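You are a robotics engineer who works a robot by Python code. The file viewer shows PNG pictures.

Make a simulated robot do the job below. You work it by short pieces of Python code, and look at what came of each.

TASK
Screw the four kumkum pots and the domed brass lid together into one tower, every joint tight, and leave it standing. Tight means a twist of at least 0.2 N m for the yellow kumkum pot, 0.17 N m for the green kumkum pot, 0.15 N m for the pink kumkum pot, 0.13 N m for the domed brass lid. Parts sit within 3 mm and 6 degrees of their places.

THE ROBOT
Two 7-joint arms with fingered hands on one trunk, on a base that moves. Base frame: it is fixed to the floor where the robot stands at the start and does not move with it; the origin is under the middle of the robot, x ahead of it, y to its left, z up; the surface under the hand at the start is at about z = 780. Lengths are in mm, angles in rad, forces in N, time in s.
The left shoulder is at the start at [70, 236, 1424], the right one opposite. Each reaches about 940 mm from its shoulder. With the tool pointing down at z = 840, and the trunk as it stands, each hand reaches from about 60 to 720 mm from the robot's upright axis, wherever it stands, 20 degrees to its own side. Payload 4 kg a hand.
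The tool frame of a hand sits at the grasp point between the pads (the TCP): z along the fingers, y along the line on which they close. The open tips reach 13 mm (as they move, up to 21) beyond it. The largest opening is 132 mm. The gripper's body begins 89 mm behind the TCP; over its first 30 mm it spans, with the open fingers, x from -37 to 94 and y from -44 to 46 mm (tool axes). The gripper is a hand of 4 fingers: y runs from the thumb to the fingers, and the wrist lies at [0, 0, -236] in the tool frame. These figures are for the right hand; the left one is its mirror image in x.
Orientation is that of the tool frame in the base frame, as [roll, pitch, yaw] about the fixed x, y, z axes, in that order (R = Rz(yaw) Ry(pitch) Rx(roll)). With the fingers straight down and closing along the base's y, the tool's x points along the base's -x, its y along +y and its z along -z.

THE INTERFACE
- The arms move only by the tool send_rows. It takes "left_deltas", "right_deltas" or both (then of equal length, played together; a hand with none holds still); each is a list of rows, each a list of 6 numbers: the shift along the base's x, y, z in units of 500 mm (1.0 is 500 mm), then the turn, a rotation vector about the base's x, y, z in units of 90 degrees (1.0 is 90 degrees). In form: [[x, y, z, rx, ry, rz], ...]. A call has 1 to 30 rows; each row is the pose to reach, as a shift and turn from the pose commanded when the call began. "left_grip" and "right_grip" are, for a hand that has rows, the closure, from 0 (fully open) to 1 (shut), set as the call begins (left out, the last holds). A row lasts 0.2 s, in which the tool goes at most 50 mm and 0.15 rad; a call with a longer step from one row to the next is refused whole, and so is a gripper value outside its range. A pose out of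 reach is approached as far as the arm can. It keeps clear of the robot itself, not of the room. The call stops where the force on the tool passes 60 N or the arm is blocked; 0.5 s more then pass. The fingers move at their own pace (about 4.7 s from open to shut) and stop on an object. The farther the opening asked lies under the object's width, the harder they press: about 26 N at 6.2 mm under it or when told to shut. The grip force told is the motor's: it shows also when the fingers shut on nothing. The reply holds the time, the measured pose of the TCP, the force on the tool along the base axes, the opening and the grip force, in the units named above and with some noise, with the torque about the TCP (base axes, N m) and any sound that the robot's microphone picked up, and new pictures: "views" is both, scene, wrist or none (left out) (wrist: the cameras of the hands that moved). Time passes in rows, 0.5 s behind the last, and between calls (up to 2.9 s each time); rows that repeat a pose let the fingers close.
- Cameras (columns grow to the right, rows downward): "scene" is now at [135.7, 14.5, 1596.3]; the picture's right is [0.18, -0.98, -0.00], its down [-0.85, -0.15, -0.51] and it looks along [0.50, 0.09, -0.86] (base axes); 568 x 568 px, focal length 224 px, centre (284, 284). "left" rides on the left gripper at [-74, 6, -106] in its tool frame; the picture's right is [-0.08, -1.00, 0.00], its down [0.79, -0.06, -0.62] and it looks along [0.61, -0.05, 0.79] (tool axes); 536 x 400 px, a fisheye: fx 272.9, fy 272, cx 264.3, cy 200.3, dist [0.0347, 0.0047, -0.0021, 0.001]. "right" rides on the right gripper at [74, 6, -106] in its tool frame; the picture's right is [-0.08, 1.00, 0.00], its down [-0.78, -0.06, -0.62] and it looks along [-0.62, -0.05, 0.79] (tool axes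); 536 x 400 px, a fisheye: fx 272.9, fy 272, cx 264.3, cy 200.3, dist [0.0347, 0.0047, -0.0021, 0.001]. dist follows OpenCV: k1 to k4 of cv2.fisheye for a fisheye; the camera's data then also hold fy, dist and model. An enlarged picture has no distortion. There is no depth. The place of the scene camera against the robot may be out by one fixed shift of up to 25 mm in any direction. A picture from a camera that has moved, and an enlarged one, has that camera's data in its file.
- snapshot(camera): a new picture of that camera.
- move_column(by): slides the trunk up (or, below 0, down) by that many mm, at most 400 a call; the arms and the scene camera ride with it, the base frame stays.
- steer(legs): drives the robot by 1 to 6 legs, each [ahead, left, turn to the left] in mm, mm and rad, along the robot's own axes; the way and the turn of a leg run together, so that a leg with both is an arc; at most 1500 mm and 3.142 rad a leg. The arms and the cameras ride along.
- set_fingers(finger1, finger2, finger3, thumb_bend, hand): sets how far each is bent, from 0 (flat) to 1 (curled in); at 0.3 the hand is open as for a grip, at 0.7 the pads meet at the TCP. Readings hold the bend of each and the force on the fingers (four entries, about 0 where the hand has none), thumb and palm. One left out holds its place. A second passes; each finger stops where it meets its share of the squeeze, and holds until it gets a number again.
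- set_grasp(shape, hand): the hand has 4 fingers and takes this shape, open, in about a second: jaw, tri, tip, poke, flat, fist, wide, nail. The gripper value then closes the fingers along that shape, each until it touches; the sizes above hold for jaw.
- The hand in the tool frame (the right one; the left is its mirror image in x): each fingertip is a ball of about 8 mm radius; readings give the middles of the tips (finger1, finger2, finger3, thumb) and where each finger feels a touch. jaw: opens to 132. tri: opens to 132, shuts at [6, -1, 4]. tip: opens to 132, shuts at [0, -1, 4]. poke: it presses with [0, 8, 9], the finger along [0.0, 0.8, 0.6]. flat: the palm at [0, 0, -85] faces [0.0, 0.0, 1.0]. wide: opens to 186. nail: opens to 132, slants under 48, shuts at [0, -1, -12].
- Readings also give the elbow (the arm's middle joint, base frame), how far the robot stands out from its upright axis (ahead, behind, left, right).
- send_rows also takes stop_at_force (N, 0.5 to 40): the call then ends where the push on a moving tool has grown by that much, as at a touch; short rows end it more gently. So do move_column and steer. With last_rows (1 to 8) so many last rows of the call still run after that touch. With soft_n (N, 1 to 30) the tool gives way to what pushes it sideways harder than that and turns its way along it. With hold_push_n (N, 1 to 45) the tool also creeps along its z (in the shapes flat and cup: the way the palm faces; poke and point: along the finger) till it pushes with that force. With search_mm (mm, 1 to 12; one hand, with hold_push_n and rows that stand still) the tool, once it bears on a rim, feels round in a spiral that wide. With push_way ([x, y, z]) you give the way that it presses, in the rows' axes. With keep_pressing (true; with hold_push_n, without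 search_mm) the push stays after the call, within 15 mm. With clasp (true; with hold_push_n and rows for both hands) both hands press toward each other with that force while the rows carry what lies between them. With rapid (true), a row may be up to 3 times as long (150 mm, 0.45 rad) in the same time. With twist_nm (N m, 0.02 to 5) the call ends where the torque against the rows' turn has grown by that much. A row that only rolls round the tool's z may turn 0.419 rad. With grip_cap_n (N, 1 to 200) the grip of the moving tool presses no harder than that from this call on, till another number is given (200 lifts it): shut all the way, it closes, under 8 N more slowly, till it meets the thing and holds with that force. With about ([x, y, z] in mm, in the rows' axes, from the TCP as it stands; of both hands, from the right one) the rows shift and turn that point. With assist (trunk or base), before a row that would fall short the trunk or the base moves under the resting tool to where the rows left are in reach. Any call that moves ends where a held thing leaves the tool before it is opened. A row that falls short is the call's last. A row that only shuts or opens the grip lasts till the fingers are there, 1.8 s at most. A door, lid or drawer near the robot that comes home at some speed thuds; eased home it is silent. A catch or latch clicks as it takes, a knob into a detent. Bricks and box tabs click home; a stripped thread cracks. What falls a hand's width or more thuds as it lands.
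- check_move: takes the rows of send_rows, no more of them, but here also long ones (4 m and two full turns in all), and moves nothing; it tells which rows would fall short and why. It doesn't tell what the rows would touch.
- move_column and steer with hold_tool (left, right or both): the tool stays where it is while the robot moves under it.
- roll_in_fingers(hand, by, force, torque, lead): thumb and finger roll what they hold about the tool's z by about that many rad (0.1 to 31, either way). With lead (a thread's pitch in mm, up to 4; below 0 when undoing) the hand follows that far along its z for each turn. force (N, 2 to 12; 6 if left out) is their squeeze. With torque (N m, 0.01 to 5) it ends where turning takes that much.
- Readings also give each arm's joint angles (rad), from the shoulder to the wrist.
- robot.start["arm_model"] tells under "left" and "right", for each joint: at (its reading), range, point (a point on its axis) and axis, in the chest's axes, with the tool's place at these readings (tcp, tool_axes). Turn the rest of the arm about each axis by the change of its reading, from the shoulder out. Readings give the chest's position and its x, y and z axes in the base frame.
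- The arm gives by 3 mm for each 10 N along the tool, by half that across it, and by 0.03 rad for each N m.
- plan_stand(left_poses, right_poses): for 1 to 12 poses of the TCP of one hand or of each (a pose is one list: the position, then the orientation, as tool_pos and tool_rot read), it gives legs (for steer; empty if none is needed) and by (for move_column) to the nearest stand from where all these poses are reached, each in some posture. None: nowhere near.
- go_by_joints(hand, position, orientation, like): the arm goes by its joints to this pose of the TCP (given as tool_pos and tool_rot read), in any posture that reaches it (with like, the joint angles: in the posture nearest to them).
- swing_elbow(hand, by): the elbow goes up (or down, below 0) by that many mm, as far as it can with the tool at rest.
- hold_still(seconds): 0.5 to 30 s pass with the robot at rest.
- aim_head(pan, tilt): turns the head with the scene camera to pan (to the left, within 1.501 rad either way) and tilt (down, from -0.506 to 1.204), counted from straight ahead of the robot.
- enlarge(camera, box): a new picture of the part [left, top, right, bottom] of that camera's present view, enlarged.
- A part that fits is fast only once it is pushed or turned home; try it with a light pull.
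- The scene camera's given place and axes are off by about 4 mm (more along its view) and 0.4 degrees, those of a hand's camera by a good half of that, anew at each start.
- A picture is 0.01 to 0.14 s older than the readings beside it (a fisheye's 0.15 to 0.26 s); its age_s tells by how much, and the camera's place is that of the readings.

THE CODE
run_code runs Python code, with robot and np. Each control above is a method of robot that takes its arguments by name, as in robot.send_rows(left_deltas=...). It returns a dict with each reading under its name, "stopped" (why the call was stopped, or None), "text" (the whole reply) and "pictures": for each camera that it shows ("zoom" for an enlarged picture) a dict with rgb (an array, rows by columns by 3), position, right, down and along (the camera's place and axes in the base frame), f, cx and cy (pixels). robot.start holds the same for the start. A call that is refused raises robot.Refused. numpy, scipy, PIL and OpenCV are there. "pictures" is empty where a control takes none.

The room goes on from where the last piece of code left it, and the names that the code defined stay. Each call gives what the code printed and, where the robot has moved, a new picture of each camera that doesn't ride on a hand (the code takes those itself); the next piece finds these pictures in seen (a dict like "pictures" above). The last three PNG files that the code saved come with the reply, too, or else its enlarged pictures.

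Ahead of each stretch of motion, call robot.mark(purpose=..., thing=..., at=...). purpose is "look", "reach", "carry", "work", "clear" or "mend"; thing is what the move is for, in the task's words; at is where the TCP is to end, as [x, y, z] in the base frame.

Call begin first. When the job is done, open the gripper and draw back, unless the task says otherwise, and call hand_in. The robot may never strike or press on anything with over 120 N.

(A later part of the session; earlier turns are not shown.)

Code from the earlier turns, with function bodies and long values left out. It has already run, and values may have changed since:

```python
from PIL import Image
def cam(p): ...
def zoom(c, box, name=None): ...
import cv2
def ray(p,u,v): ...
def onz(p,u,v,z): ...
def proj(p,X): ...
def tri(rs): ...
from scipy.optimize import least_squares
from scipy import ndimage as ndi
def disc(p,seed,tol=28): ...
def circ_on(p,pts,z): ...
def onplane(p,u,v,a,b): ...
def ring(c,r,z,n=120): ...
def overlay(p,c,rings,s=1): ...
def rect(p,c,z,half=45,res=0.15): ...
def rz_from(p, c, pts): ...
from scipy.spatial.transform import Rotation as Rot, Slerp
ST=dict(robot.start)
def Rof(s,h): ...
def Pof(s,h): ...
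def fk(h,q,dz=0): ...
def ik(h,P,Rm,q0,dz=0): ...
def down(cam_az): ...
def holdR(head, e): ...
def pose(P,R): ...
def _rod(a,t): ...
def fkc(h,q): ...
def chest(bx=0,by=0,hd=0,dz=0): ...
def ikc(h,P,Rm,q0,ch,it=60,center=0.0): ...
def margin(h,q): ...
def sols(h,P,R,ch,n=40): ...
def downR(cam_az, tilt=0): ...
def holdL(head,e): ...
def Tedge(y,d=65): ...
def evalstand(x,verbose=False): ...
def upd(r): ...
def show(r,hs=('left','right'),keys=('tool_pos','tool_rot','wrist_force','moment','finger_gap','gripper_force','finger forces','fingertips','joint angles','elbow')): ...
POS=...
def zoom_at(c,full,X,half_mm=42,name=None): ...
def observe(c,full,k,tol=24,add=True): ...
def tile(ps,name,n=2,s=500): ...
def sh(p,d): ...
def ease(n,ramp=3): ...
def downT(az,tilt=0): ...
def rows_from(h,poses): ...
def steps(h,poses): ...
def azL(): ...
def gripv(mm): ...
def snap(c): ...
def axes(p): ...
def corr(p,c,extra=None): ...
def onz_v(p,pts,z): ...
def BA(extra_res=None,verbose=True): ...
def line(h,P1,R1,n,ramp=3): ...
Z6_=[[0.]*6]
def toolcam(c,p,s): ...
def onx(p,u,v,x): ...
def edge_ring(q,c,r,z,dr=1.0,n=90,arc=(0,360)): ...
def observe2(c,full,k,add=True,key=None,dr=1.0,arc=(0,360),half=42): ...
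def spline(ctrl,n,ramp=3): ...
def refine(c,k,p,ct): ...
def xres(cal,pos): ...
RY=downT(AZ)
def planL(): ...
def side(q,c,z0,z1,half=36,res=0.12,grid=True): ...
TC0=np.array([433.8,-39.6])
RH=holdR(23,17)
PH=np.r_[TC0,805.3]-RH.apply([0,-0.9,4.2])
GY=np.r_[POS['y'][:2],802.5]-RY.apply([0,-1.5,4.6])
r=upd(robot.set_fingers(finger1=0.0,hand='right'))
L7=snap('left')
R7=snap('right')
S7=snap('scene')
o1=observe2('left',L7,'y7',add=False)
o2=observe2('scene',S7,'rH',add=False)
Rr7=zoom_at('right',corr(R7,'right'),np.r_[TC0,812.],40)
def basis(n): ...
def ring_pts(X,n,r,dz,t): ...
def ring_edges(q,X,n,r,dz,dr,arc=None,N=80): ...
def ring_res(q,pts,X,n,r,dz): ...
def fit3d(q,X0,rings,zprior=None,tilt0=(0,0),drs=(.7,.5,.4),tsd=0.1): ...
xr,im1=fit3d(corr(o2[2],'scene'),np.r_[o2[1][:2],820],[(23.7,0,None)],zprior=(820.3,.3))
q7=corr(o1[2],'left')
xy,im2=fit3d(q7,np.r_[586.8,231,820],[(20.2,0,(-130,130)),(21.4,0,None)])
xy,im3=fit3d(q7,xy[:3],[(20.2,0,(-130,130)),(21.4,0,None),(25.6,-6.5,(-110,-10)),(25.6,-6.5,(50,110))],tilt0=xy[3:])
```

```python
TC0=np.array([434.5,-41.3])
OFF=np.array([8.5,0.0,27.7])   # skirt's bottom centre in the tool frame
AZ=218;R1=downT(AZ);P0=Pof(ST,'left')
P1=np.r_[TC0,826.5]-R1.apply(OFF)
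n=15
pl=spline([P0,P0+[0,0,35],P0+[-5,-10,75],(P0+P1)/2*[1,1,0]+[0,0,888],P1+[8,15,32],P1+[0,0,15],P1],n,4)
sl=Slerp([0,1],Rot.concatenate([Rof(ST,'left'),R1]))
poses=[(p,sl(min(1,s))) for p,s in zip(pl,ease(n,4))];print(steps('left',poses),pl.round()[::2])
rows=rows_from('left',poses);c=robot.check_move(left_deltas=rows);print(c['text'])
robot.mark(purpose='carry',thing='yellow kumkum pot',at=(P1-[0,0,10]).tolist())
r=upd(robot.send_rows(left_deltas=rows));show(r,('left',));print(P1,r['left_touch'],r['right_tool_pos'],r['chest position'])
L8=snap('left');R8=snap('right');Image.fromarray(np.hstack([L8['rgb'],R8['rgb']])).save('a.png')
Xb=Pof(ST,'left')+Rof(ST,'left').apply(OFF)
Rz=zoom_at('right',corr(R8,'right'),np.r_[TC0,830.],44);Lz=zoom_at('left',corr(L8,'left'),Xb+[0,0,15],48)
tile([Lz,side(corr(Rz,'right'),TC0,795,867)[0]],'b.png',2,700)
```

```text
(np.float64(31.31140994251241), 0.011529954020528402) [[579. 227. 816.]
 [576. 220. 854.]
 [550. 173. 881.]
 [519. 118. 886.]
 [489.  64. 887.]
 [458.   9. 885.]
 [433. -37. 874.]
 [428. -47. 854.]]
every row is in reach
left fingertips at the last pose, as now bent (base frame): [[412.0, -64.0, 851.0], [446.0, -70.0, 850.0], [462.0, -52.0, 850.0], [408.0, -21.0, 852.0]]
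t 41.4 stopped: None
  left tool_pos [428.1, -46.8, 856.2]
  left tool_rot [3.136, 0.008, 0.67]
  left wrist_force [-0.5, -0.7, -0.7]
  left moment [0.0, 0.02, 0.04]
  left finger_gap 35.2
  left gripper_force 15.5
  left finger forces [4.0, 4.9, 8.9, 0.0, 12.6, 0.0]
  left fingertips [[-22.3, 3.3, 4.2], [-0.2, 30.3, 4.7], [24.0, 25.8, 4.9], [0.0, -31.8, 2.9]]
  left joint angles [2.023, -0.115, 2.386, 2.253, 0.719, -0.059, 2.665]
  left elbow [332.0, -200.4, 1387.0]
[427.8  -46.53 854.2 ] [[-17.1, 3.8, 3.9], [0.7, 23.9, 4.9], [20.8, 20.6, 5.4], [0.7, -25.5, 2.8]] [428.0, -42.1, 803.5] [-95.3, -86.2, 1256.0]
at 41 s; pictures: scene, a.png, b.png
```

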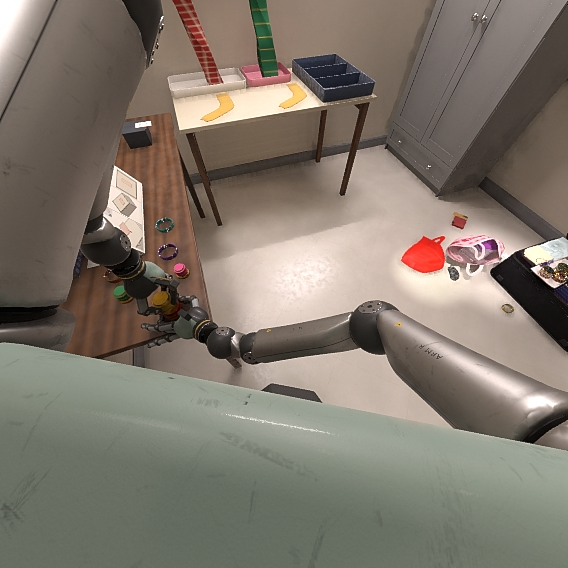

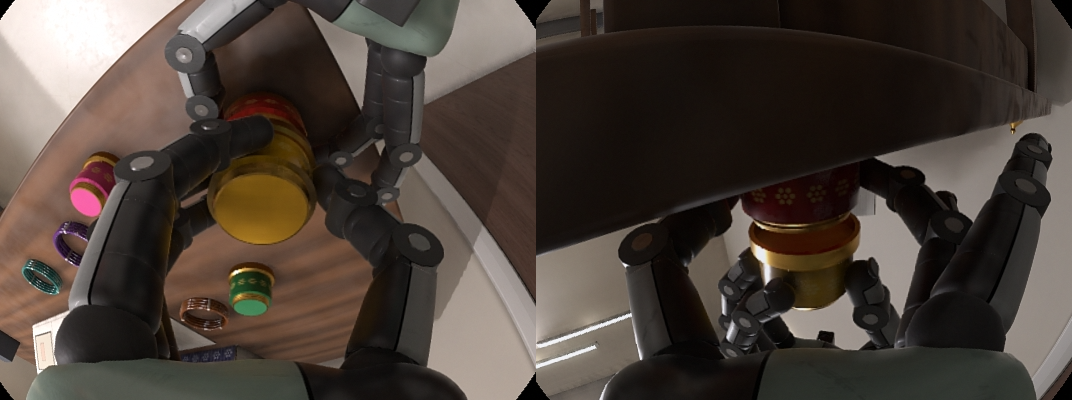

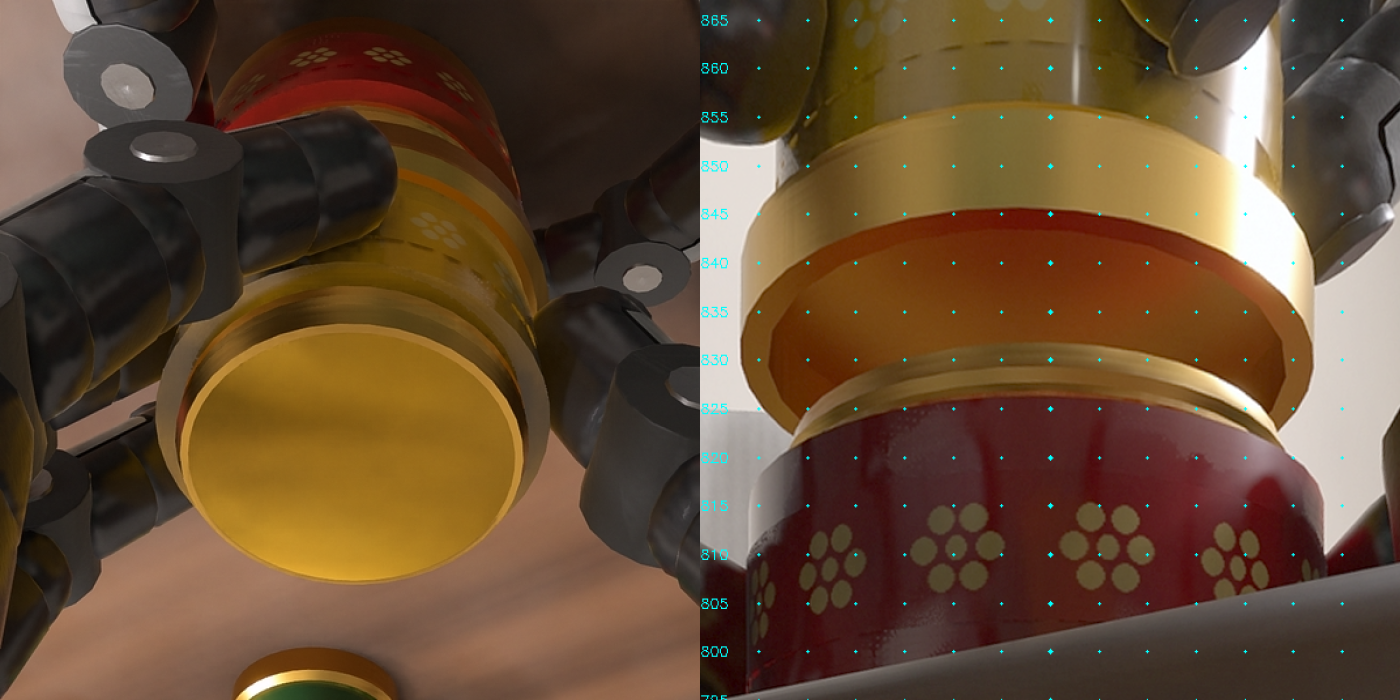

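```python
qR=corr(Rz,'right');qL=corr(Lz,'left')
e=side(qR,TC0,795,867)[1];print(e,Xb)
x1,i1=fit3d(qR,np.r_[TC0-2.4*e,829.5],[(28.75,0,(-115,115)),(28.75,8,(-50,50))],drs=(2,1.2,.7,.5))
x2,i2=fit3d(qR,np.r_[TC0-1.4*e,814],[(28.75,0,(-75,75)),(24.9,6.5,(-65,65))],drs=(2,1.2,.7,.5))
x3,i3=fit3d(qL,Xb+[0,0,39.3],[(20.2,0,(-130,130)),(21.4,0,None),(25.6,-6.5,(-110,-10)),(25.6,-6.5,(50,110))],drs=(.7,.5,.4))
Sz=zoom_at('scene',corr(seen['scene'],'scene'),np.r_[TC0,830.],55)
tile([i1,i2,i3,Sz],'a.png',2,536)
```

```text
[ 0.33 -0.94] [434.68 -41.78 828.43]
X [432.11 -39.23 827.99] tilt deg [-0.19 -5.32] res [array([-0.13,  0.05,  0.33]), array([-0.18, -0.01,  0.13])]
X [433.5  -40.14 810.04] tilt deg [8.89 3.57] res [array([-0.16, -0.02,  0.08]), array([-0.47, -0.09,  0.19])]
X [435.14 -41.41 866.32] tilt deg [ 0.78 -0.16] res [array([0.03, 0.11, 0.23]), array([-0.04, -0.03,  0.  ]), array([-0.04, -0.01,  0.02]), array([-0.04, -0.01,  0.02])]
at 41 s; pictures: a.png
```

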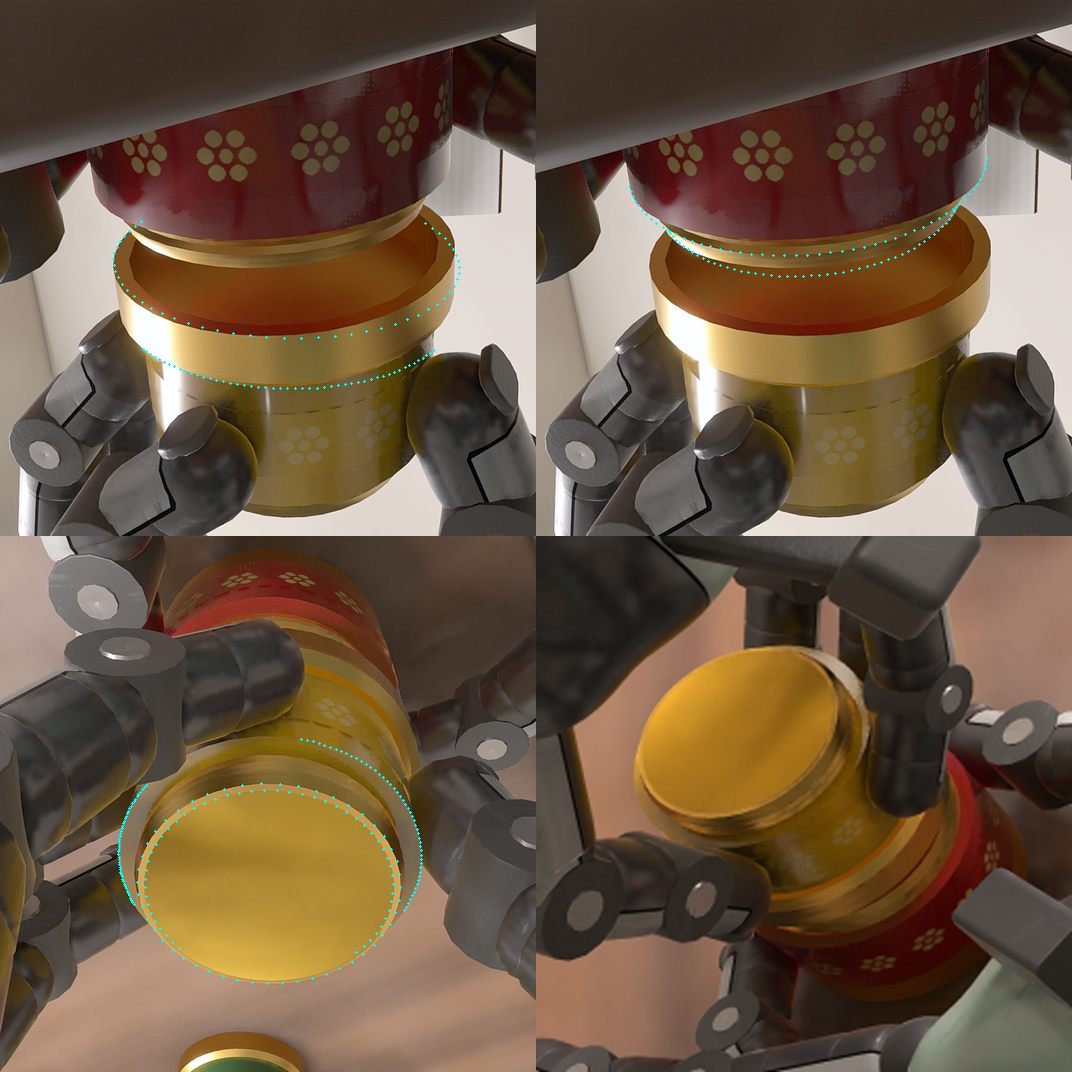

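```python
dxy=0.9*e
rows=[[dxy[0]/500,dxy[1]/500,-d/500,0,0,0] for d in (3,6,8,9.5,11,12.5,14,15.5)]
r=upd(robot.send_rows(left_deltas=rows,stop_at_force=3.0));show(r,keys=('tool_pos','tool_rot','wrist_force','moment','finger forces'))
print('bottom',Pof(ST,'left')+Rof(ST,'left').apply(OFF))
def look(zc,name='b.png',half=44):
    global Rn,qR
    Rn=snap('right');qR=corr(zoom_at('right',corr(Rn,'right'),np.r_[TC0,zc],half),'right')
    Sn=snap('scene');Sz=zoom_at('scene',corr(Sn,'scene'),np.r_[TC0,zc],60)
    tile([Sz,side(qR,TC0,zc-36,zc+36)[0]],name,2,700)
look(828)
```

```text
t 42.9 stopped: stopped in row 5 (left hand): the force on the tool changed by as much as was asked; the commanded pose now lies on the row's line, as far along as the tool got
  left tool_pos [428.0, -46.6, 846.8]
  left tool_rot [3.136, 0.005, 0.671]
  left wrist_force [-0.4, 0.9, 0.2]
  left moment [0.0, -0.02, 0.01]
  left finger forces [3.5, 5.2, 10.3, 0.0, 14.2, 0.0]
  right tool_pos [428.0, -42.4, 803.4]
  right tool_rot [3.138, 1.271, -2.745]
  right wrist_force [0.2, -0.5, -0.2]
  right moment [0.02, -0.01, 0.0]
  right finger forces [0.1, 21.0, 0.0, 0.1, 21.7, 0.0]
bottom [434.64 -41.52 819.06]
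at 43 s; pictures: scene, b.png
```

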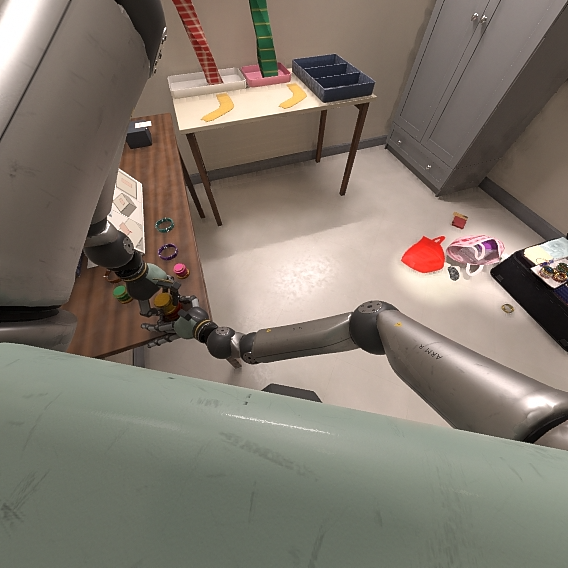

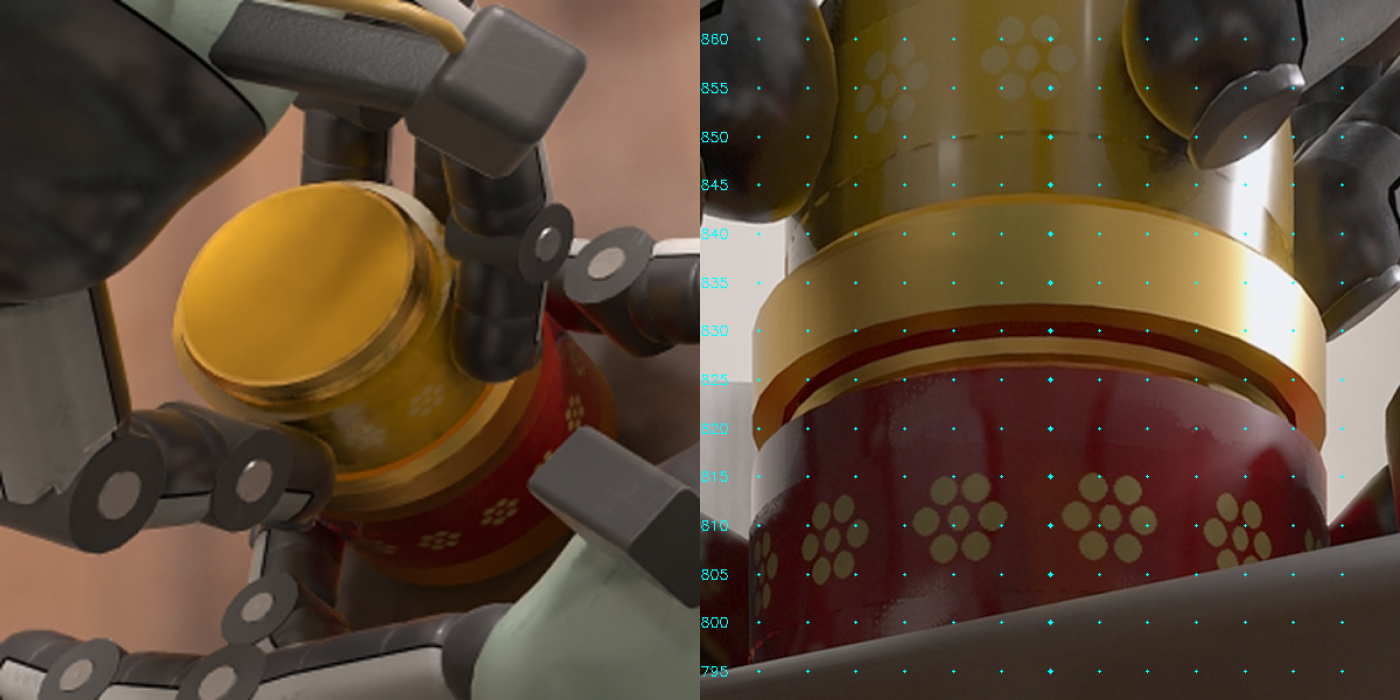

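```python
def turn(angles,twist,push=4,off=None):
    ab=Rof(ST,'left').apply((OFF if off is None else off)*[1,1,0])
    a0=azL();z0=Pof(ST,'left')[2]
    kw=dict(hold_push_n=push) if push else {}
    r=upd(robot.send_rows(left_deltas=[[0,0,0,0,0,-float(a)/(np.pi/2)] for a in angles],about=[float(ab[0]),float(ab[1]),0.],twist_nm=twist,**kw))
    show(r,keys=('tool_pos','tool_rot','wrist_force','moment','finger forces','gripper_force','fingertips','joint angles'))
    print('turned deg',(a0-azL())%360,'dz',Pof(ST,'left')[2]-z0,{k:v for k,v in r.items() if not k.startswith(('left_','right_','chest','pictures','text','head','robot','stands','trunk'))})
    return r
robot.mark(purpose='work',thing='yellow kumkum pot',at=(Pof(ST,'left')-[0,0,3]).tolist())
try:
    r=turn(5.5*ease(30,2),0.2)
except robot.Refused as ex:
    print('refused',ex)
look(828)
```

```text
t 49.3 stopped: None
  left tool_pos [434.5, -49.6, 845.1]
  left tool_rot [3.139, -0.004, 1.45]
  left wrist_force [-2.9, 1.2, 3.3]
  left moment [0.01, -0.04, 0.07]
  left finger forces [3.7, 7.0, 12.8, 0.0, 21.4, 0.0]
  left gripper_force 22.5
  left fingertips [[-23.6, 5.3, 4.6], [-0.3, 28.9, 3.9], [22.8, 26.1, 4.2], [1.1, -31.6, 2.7]]
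  left joint angles [1.557, -0.398, 1.901, 2.175, 1.295, -0.202, -2.67]
  right tool_pos [428.7, -43.5, 801.4]
  right tool_rot [3.136, 1.273, -2.746]
  right wrist_force [2.5, -0.9, 0.8]
  right moment [0.01, 0.02, -0.06]
  right finger forces [0.0, 20.4, 0.1, 0.1, 22.3, 0.0]
  right gripper_force 21.5
  right fingertips [[22.4, 107.0, -16.9], [0.5, 31.4, 5.3], [-22.3, 77.7, 3.7], [-0.4, -36.9, 3.0]]
  right joint angles [0.817, -0.227, -2.1, 1.265, 0.48, -0.452, -0.534]
turned deg 315.3665877593089 dz -1.6999999999999318 {'stopped': None, 't': 49.3, "left joints allow a turn about the tool's z of": [0.349, -5.76]}
at 49 s; pictures: scene, b.png
```

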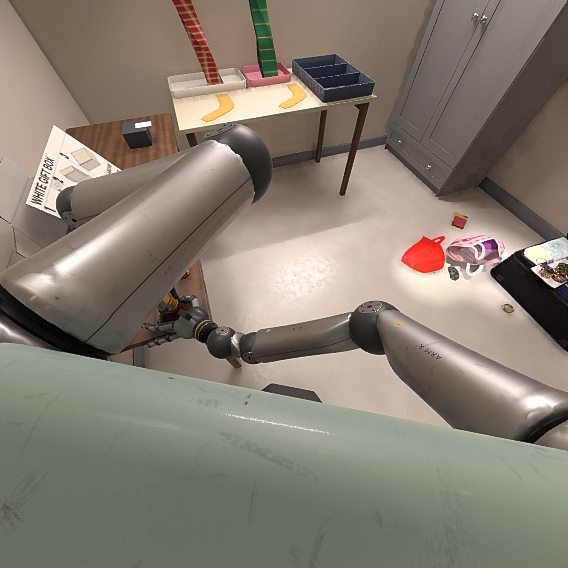

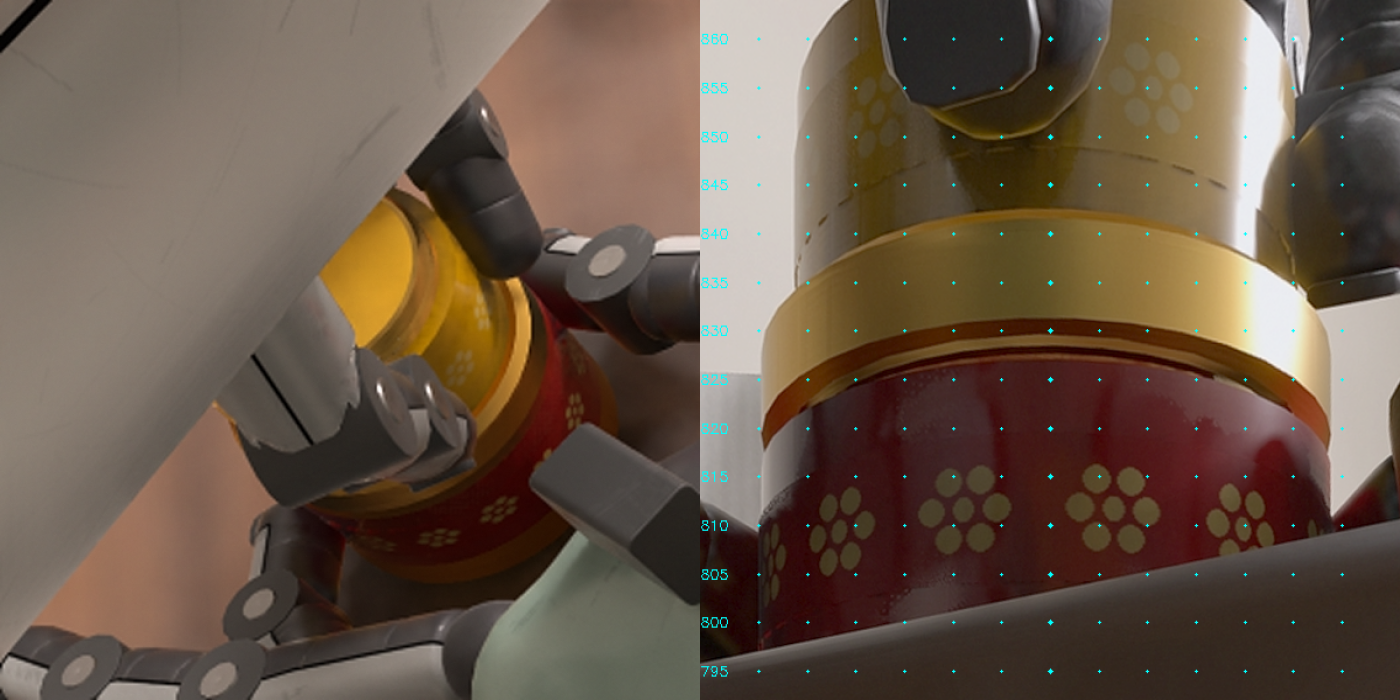

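```python
TC0=np.array([434.6,-41.6])
def touch_center(r,rad):
    pts=np.array([t for t in r['left_touch'] if isinstance(t,(list,tuple,np.ndarray)) and len(t)==3],float)
    s=least_squares(lambda c:np.r_[np.linalg.norm(pts[:,:2]-c,axis=1)-rad,0.02*c[0]],[0,-1.]);print('touch',pts.tolist(),'centre',s.x,'res',s.fun);return s.x
def regrip(thing,gap,back,rad,ztcp=None,cap=22):
    global OFF
    P0=Pof(ST,'left');R1=downT(azL()+np.degrees(back))
    d=np.r_[TC0,P0[2] if ztcp is None else ztcp]-P0
    robot.mark(purpose='work',thing=thing,at=(P0+d).tolist())
    r=upd(robot.send_rows(left_deltas=Z6_,left_grip=gripv(gap)));show(r,('left',),('tool_pos','fingertips','finger forces'))
    d=np.r_[TC0,P0[2] if ztcp is None else ztcp]-Pof(ST,'left')
    n=int(np.ceil((back-.14)/0.41))+1;ang=np.r_[0.14,0.14+(back-.14)*ease(n,2)]
    rows=[[*map(float,d/500),0,0,float(a/(np.pi/2))] for a in ang]
    r=upd(robot.send_rows(left_deltas=rows));show(r,('left',),('tool_pos','tool_rot','fingertips','finger forces','joint angles'))
    if r['stopped'] or np.linalg.norm(Pof(ST,'left')[:2]-TC0)>3.5: print('NOT CLOSED');return None
    r=upd(robot.send_rows(left_deltas=Z6_,left_grip=1.0,grip_cap_n=cap));show(r,keys=('tool_pos','wrist_force','moment','fingertips','finger forces'))
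    c=touch_center(r,rad);OFF=np.r_[c,OFF[2]];print('axis',Pof(ST,'left')+Rof(ST,'left').apply(OFF));return r
r=regrip('yellow kumkum pot',62,5.55,25.2,ztcp=844.5)
look(828)
```

```text
t 51.4 stopped: None
  left tool_pos [434.8, -49.7, 845.1]
  left fingertips [[-23.5, 38.0, 5.3], [0.0, 41.4, 4.4], [22.5, 38.9, 5.2], [0.3, -42.0, 3.3]]
  left finger forces [0.0, 0.0, 0.1, 0.0, 0.0, 0.0]
t 55.0 stopped: None
  left tool_pos [434.6, -42.2, 842.4]
  left tool_rot [3.137, 0.001, 0.719]
  left fingertips [[-23.5, 39.6, 5.1], [0.3, 39.2, 5.2], [22.5, 38.9, 5.2], [-0.3, -40.8, 3.1]]
  left finger forces [0.1, 0.1, 0.1, 0.0, 0.0, 0.1]
  left joint angles [1.95, -0.122, 2.358, 2.211, 0.763, -0.087, 2.733]
t 57.1 stopped: None
  left tool_pos [434.6, -42.3, 841.9]
  left wrist_force [1.7, -0.4, -0.2]
  left moment [-0.03, -0.08, -0.01]
  left fingertips [[-23.2, 22.1, 5.1], [-0.3, 29.1, 5.0], [23.1, 19.6, 5.0], [0.4, -32.5, 2.7]]
  left finger forces [5.0, 5.8, 5.4, 0.0, 15.2, 0.0]
  right tool_pos [428.2, -43.1, 801.4]
  right wrist_force [-0.4, -0.3, 1.1]
  right moment [-0.02, 0.02, -0.02]
  right fingertips [[22.4, 107.0, -16.9], [0.5, 31.4, 5.3], [-22.3, 77.7, 3.7], [0.1, -35.3, 2.9]]
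  right finger forces [0.0, 21.4, 0.0, 0.1, 21.0, 0.0]
touch [[-19.2, 16.2, 5.2], [-0.2, 24.5, 4.9], [18.3, 16.1, 5.1], [-0.1, -25.7, 2.6]] centre [-0.5  -0.63] res [-0.04 -0.07 -0.04 -0.12 -0.01]
axis [433.89 -42.29 814.2 ]
at 57 s; pictures: scene, b.png
```

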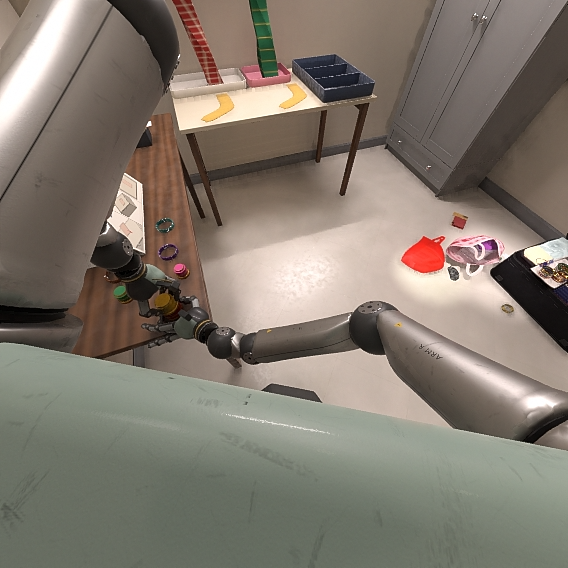

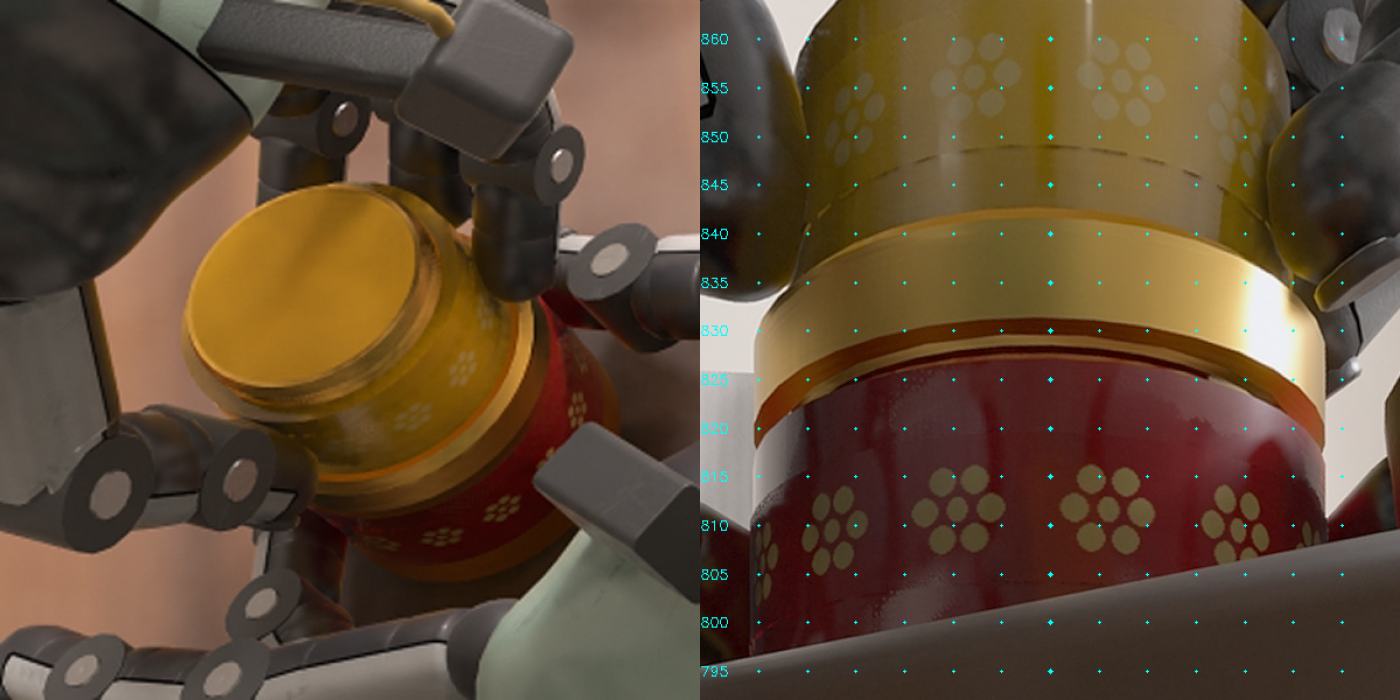

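```python
robot.mark(purpose='work',thing='yellow kumkum pot',at=(Pof(ST,'left')-[0,0,2]).tolist())
r=turn(3.0*ease(30,1),0.2,push=3)
if r['stopped'] is None and r['left_moment'][2]<0.12:
    r=turn(2.6*ease(28,1),0.16,push=3)
look(828)
```

```text
t 63.5 stopped: None
  left tool_pos [432.4, -41.9, 841.2]
  left tool_rot [3.136, 0.001, -2.284]
  left wrist_force [1.0, 1.0, 2.1]
  left moment [0.06, 0.04, 0.08]
  left finger forces [7.6, 7.6, 6.6, 0.1, 20.8, 0.0]
  left gripper_force 21.8
  left fingertips [[-23.4, 19.3, 5.4], [-0.3, 29.1, 5.0], [23.1, 19.6, 5.0], [0.4, -32.5, 2.7]]
  left joint angles [1.707, -0.304, 2.089, 2.185, 1.101, -0.154, -0.18]
  right tool_pos [428.8, -41.5, 803.9]
  right tool_rot [3.14, 1.271, -2.746]
  right wrist_force [-0.9, -0.4, -0.2]
  right moment [0.02, 0.0, -0.05]
  right finger forces [0.1, 20.9, 0.0, 0.0, 21.5, 0.1]
  right gripper_force 21.2
  right fingertips [[22.4, 107.0, -16.9], [0.5, 31.4, 5.3], [-22.3, 77.7, 3.7], [0.1, -35.3, 2.9]]
  right joint angles [0.815, -0.225, -2.101, 1.264, 0.482, -0.45, -0.536]
turned deg 171.7727469802208 dz -0.6999999999999318 {'stopped': None, 't': 63.5, "left joints allow a turn about the tool's z of": [2.793, -3.316]}
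t 69.5 stopped: None
  left tool_pos [433.2, -42.1, 839.9]
  left tool_rot [3.134, -0.003, 1.402]
  left wrist_force [1.3, 1.5, 1.6]
  left moment [0.01, -0.06, 0.03]
  left finger forces [7.6, 7.8, 7.1, 0.0, 20.8, 0.0]
  left gripper_force 22.4
  left fingertips [[-23.4, 19.3, 5.4], [-0.3, 29.1, 5.0], [23.1, 19.6, 5.0], [0.5, -32.4, 2.9]]
  left joint angles [1.506, -0.387, 1.868, 2.169, 1.328, -0.237, -2.728]
  right tool_pos [428.7, -41.5, 803.9]
  right tool_rot [3.138, 1.271, -2.748]
  right wrist_force [-0.1, -0.6, 0.3]
  right moment [-0.05, 0.0, -0.06]
  right finger forces [0.0, 21.0, 0.0, 0.0, 21.7, 0.1]
  right gripper_force 20.9
  right fingertips [[22.4, 107.0, -16.9], [0.5, 31.4, 5.3], [-22.3, 77.7, 3.7], [0.1, -35.3, 2.9]]
  right joint angles [0.815, -0.225, -2.101, 1.264, 0.482, -0.45, -0.536]
turned deg 148.80775671477858 dz -1.3000000000000682 {'stopped': None, 't': 69.5, "left joints allow a turn about the tool's z of": [0.175, -5.934]}
at 69 s; pictures: scene, b.png
```

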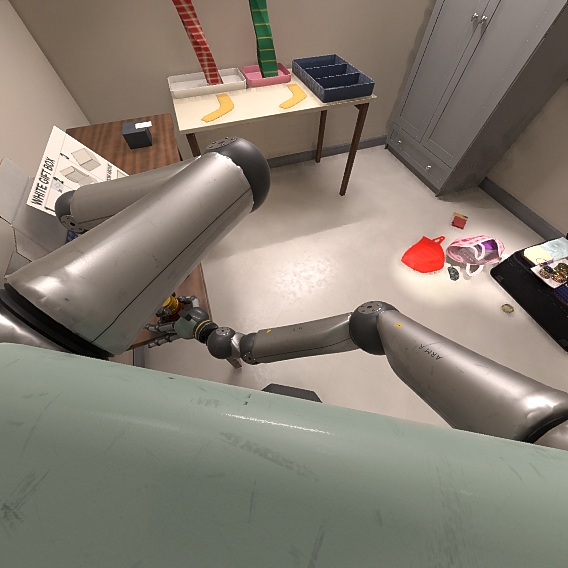

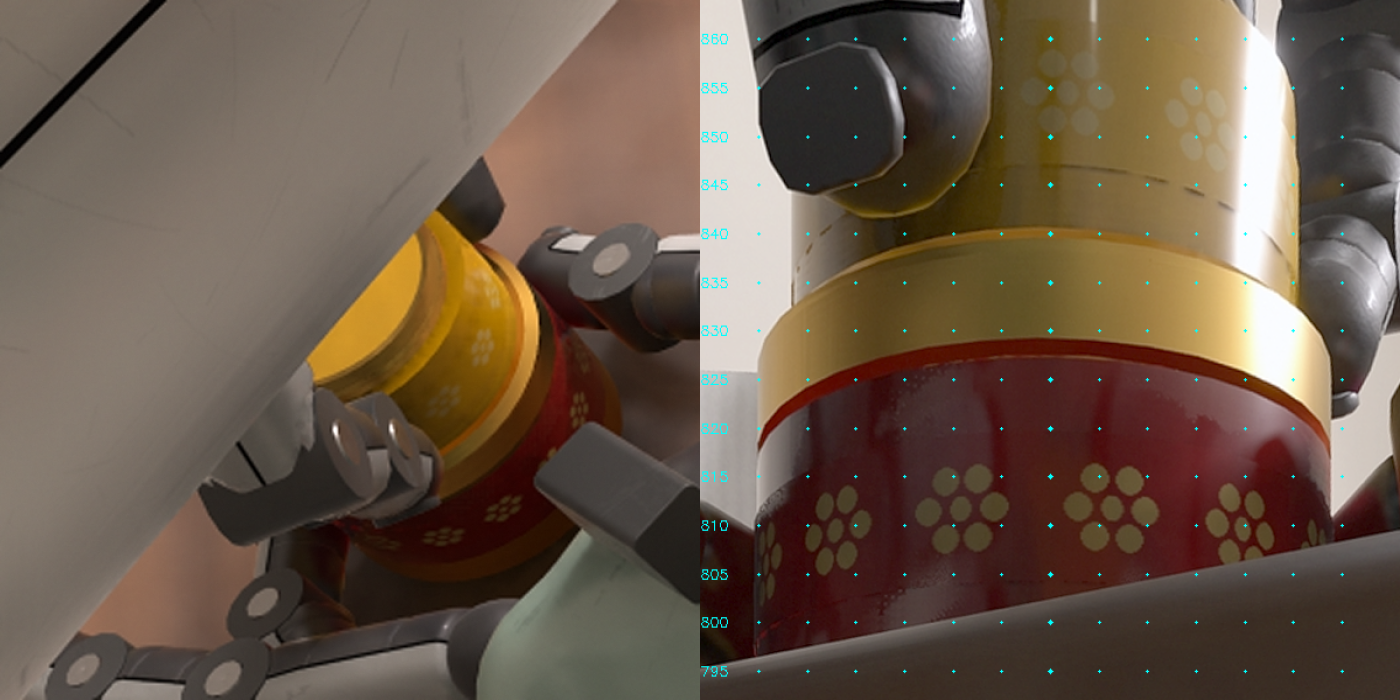

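```python
TC0=np.array([433.8,-41.8])
r=regrip('yellow kumkum pot',61,5.5,25.2,ztcp=843.0)
if r:
    robot.mark(purpose='work',thing='yellow kumkum pot',at=(Pof(ST,'left')-[0,0,1]).tolist())
    r=turn(3.0*ease(30,1),0.2,push=3)
look(828)
```

```text
t 71.1 stopped: None
  left tool_pos [433.2, -41.8, 837.9]
  left fingertips [[-24.0, 39.0, 4.8], [0.1, 39.1, 4.4], [23.2, 38.0, 5.1], [0.0, -41.5, 2.9]]
  left finger forces [0.0, 0.1, 0.0, 0.0, 0.0, 0.0]
t 74.7 stopped: None
  left tool_pos [433.6, -42.2, 845.0]
  left tool_rot [3.139, 0.003, 0.62]
  left fingertips [[-24.0, 39.0, 4.8], [0.1, 39.1, 4.4], [23.2, 38.0, 5.1], [0.0, -41.5, 2.9]]
  left finger forces [0.0, 0.0, 0.0, 0.1, 0.0, 0.0]
  left joint angles [1.972, -0.105, 2.374, 2.213, 0.738, -0.075, 2.627]
t 76.9 stopped: None
  left tool_pos [433.5, -42.1, 844.7]
  left wrist_force [-0.6, -0.7, -0.2]
  left moment [-0.03, -0.01, 0.04]
  left fingertips [[-23.1, 20.6, 5.7], [0.1, 30.2, 5.8], [23.6, 19.0, 5.9], [-0.4, -32.8, 3.8]]
  left finger forces [6.1, 6.8, 5.9, 0.1, 18.7, 0.0]
  right tool_pos [429.1, -41.1, 803.9]
  right wrist_force [0.5, 0.4, -0.2]
  right moment [0.01, 0.0, -0.02]
  right fingertips [[22.4, 107.0, -16.9], [0.5, 31.4, 5.3], [-22.3, 77.7, 3.7], [0.1, -35.3, 2.9]]
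  right finger forces [0.1, 21.4, 0.0, 0.0, 20.9, 0.0]
touch [[-18.6, 16.2, 4.8], [-1.3, 23.7, 5.9], [19.3, 14.8, 4.6], [0.4, -26.0, 3.6]] centre [-0.26 -1.13] res [ 0.03 -0.35  0.02 -0.32 -0.01]
axis [432.7  -41.41 817.  ]
t 83.3 stopped: None
  left tool_pos [432.7, -40.6, 843.5]
  left tool_rot [3.136, -0.005, -2.383]
  left wrist_force [0.2, 1.4, 2.6]
  left moment [0.01, 0.01, 0.04]
  left finger forces [7.4, 7.5, 7.1, 0.1, 20.9, 0.0]
  left gripper_force 22.1
  left fingertips [[-23.1, 20.6, 5.7], [0.1, 30.2, 5.8], [23.6, 19.0, 5.9], [-0.4, -32.8, 3.8]]
  left joint angles [1.728, -0.29, 2.103, 2.189, 1.084, -0.143, -0.291]
  right tool_pos [429.2, -41.0, 803.9]
  right tool_rot [3.14, 1.272, -2.744]
  right wrist_force [1.5, 0.2, 0.0]
  right moment [0.02, -0.03, -0.04]
  right finger forces [0.1, 21.4, 0.1, 0.1, 21.0, 0.1]
  right gripper_force 21.8
  right fingertips [[22.4, 107.0, -16.9], [0.5, 31.4, 5.3], [-22.3, 77.7, 3.7], [0.1, -35.3, 2.9]]
  right joint angles [0.815, -0.227, -2.101, 1.262, 0.482, -0.449, -0.534]
turned deg 171.77274698022083 dz -1.2000000000000455 {'stopped': None, 't': 83.3, "left joints allow a turn about the tool's z of": [2.793, -3.316]}
at 83 s; pictures: scene, b.png
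```

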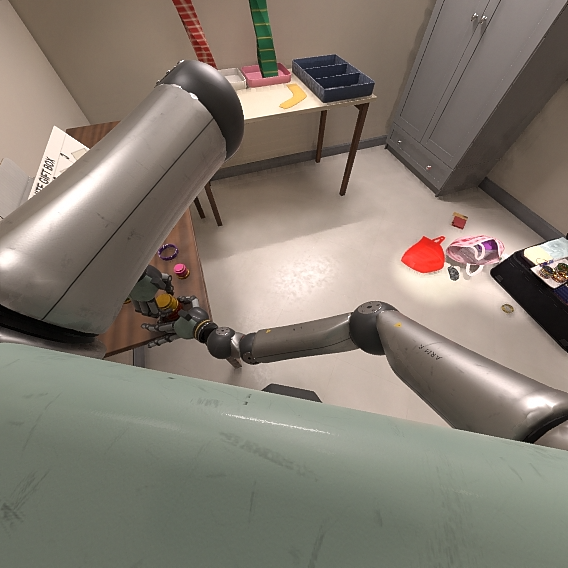

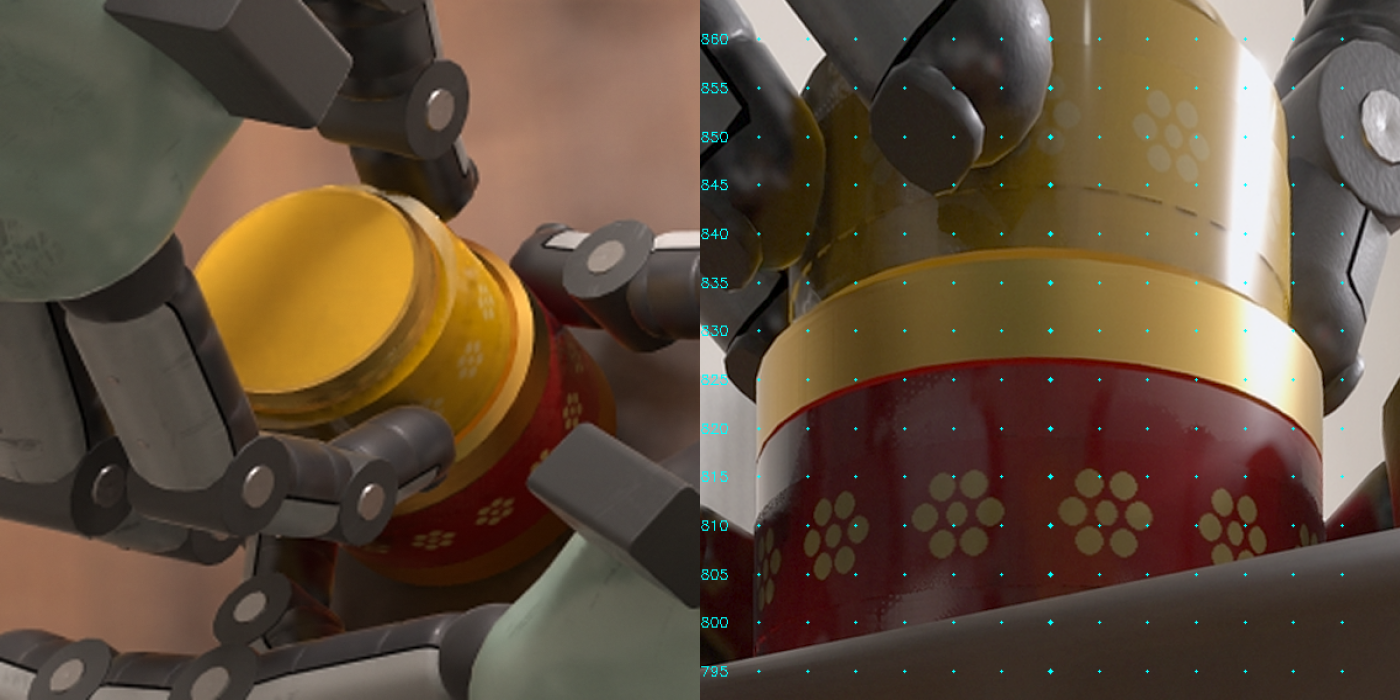

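```python
r=turn(1.5*ease(30,1),0.24,push=3)
print(r['text'][-900:])
look(828)
```

```text
t 90.4 stopped: None
  left tool_pos [433.8, -39.1, 843.6]
  left tool_rot [3.136, 0.0, 2.408]
  left wrist_force [-0.5, 0.2, 3.6]
  left moment [-0.01, -0.02, 0.26]
  left finger forces [7.2, 8.0, 8.3, 0.0, 21.8, 0.0]
  left gripper_force 22.3
  left fingertips [[-23.1, 20.6, 5.7], [0.1, 30.2, 5.8], [23.6, 19.0, 5.9], [-0.4, -32.8, 3.8]]
  left joint angles [1.607, -0.349, 1.972, 2.18, 1.223, -0.192, -1.752]
  right tool_pos [429.0, -41.3, 803.9]
  right tool_rot [3.134, 1.274, -2.754]
  right wrist_force [0.4, 0.2, 0.7]
  right moment [0.03, 0.0, -0.26]
  right finger forces [0.1, 20.8, 0.1, 0.0, 20.5, 0.0]
  right gripper_force 20.7
  right fingertips [[22.4, 107.0, -16.9], [0.5, 31.4, 5.3], [-22.3, 77.7, 3.7], [0.1, -35.3, 2.9]]
  right joint angles [0.812, -0.229, -2.101, 1.262, 0.485, -0.456, -0.538]
turned deg 85.49592035282261 dz 0.10000000000002274 {'stopped': None, 't': 90.4, "left joints allow a turn about the tool's z of": [1.222, -4.887]}
.3, 803.9]
right_tool_rot: [3.134, 1.274, -2.754]
right_wrist_force: [0.4, 0.2, 0.7]
right_moment: [0.03, 0.0, -0.26]
right_finger_gap: 131.6
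right_gripper_force: 20.7
right_shape: fingers
right_bend: [0.0, 0.55, 0.27, 0.54]
right_finger forces: [0.1, 20.8, 0.1, 0.0, 20.5, 0.0]
right_fingertips: [[22.4, 107.0, -16.9], [0.5, 31.4, 5.3], [-22.3, 77.7, 3.7], [0.1, -35.3, 2.9]]
right_touch: [-, [0.2, 27.9, 5.0], -, [0.4, -30.0, 3.3]]
right_joint angles: [0.812, -0.229, -2.101, 1.262, 0.485, -0.456, -0.538]
right_elbow: [26.1, -388.3, 1016.8]
left joints allow a turn about the tool's z of: [1.222, -4.887]
trunk travel left (down, up): [-734.0, 206.0]
robot x, y, heading: [-96.4, -83.2, -0.775]
stands out: [476.0, 288.0, 469.0, 303.0]
chest position: [-94.8, -86.8, 1255.4]
chest axes: [[0.7159, -0.6982, -0.0028], [0.6982, 0.7159, -0.0012], [0.0028, -0.0011, 1.0]]
head pan, tilt: [0.178, 1.037]
at 90 s; pictures: scene, b.png
```

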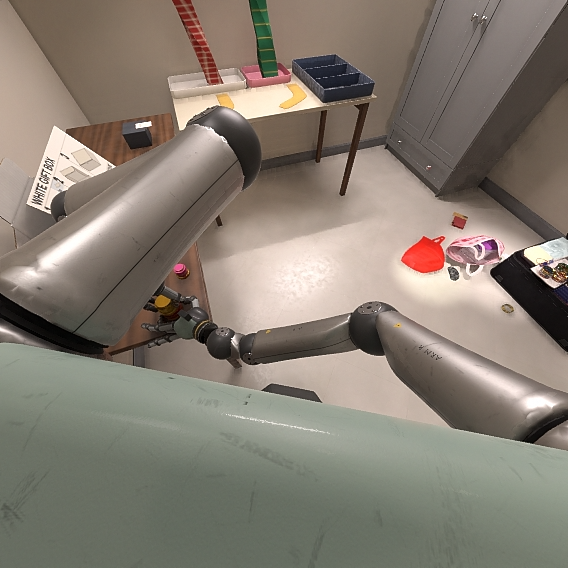

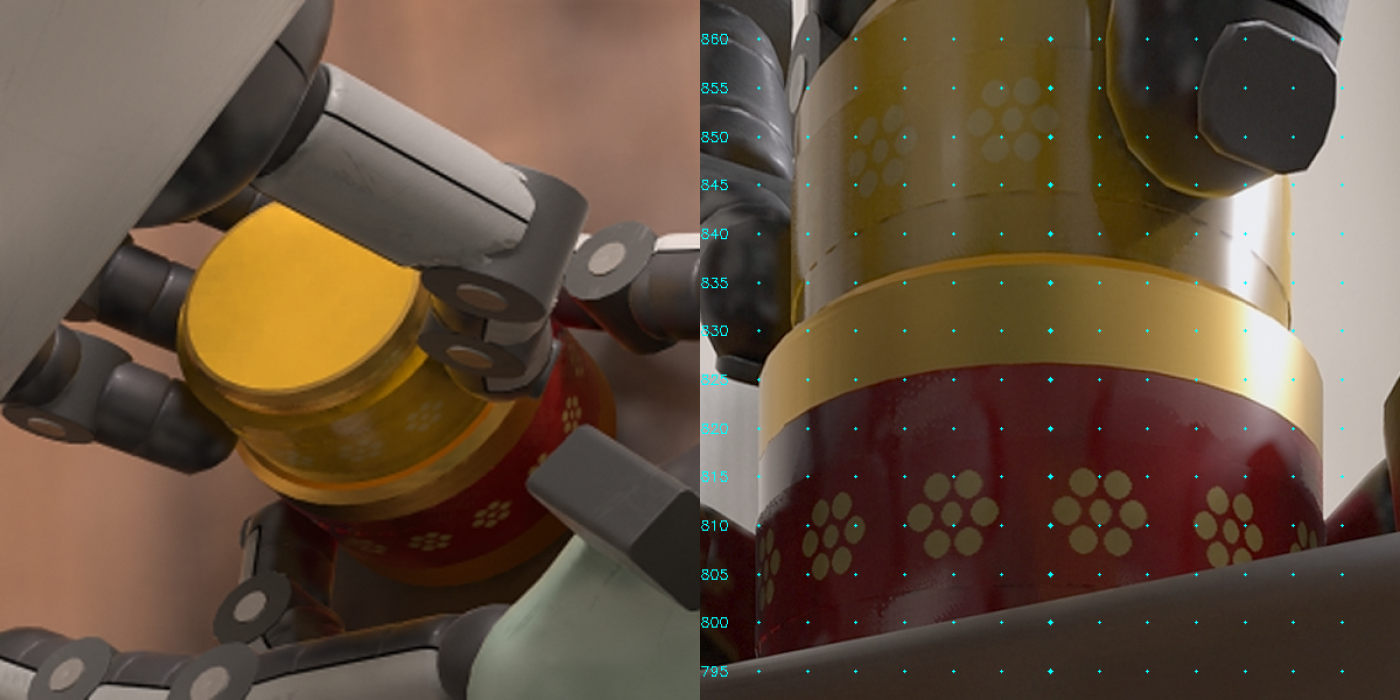

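```python
r=turn(0.16*ease(4,1),0.08,push=3)
look(828)
```

```text
t 91.5 stopped: None
  left tool_pos [434.0, -39.1, 843.5]
  left tool_rot [3.137, -0.004, 2.254]
  left wrist_force [-1.4, 1.1, 3.7]
  left moment [-0.01, -0.01, 0.36]
  left finger forces [7.6, 8.4, 8.8, 0.1, 21.4, 0.0]
  left gripper_force 21.8
  left fingertips [[-23.1, 20.6, 5.7], [0.1, 30.2, 5.8], [23.2, 17.4, 4.9], [-0.4, -32.8, 3.8]]
  left joint angles [1.595, -0.356, 1.957, 2.178, 1.236, -0.194, -1.899]
  right tool_pos [429.1, -41.4, 803.9]
  right tool_rot [3.135, 1.27, -2.758]
  right wrist_force [0.0, 0.3, -0.6]
  right moment [0.03, 0.04, -0.34]
  right finger forces [0.0, 20.7, 0.1, 0.1, 20.7, 0.0]
  right gripper_force 20.2
  right fingertips [[22.4, 107.0, -16.9], [0.4, 33.1, 6.3], [-22.3, 77.7, 3.7], [0.1, -35.3, 2.9]]
  right joint angles [0.81, -0.229, -2.101, 1.26, 0.487, -0.457, -0.538]
turned deg 8.82355004501467 dz -0.10000000000002274 {'stopped': None, 't': 91.5, "left joints allow a turn about the tool's z of": [1.047, -5.061]}
at 91 s; pictures: scene, b.png
```

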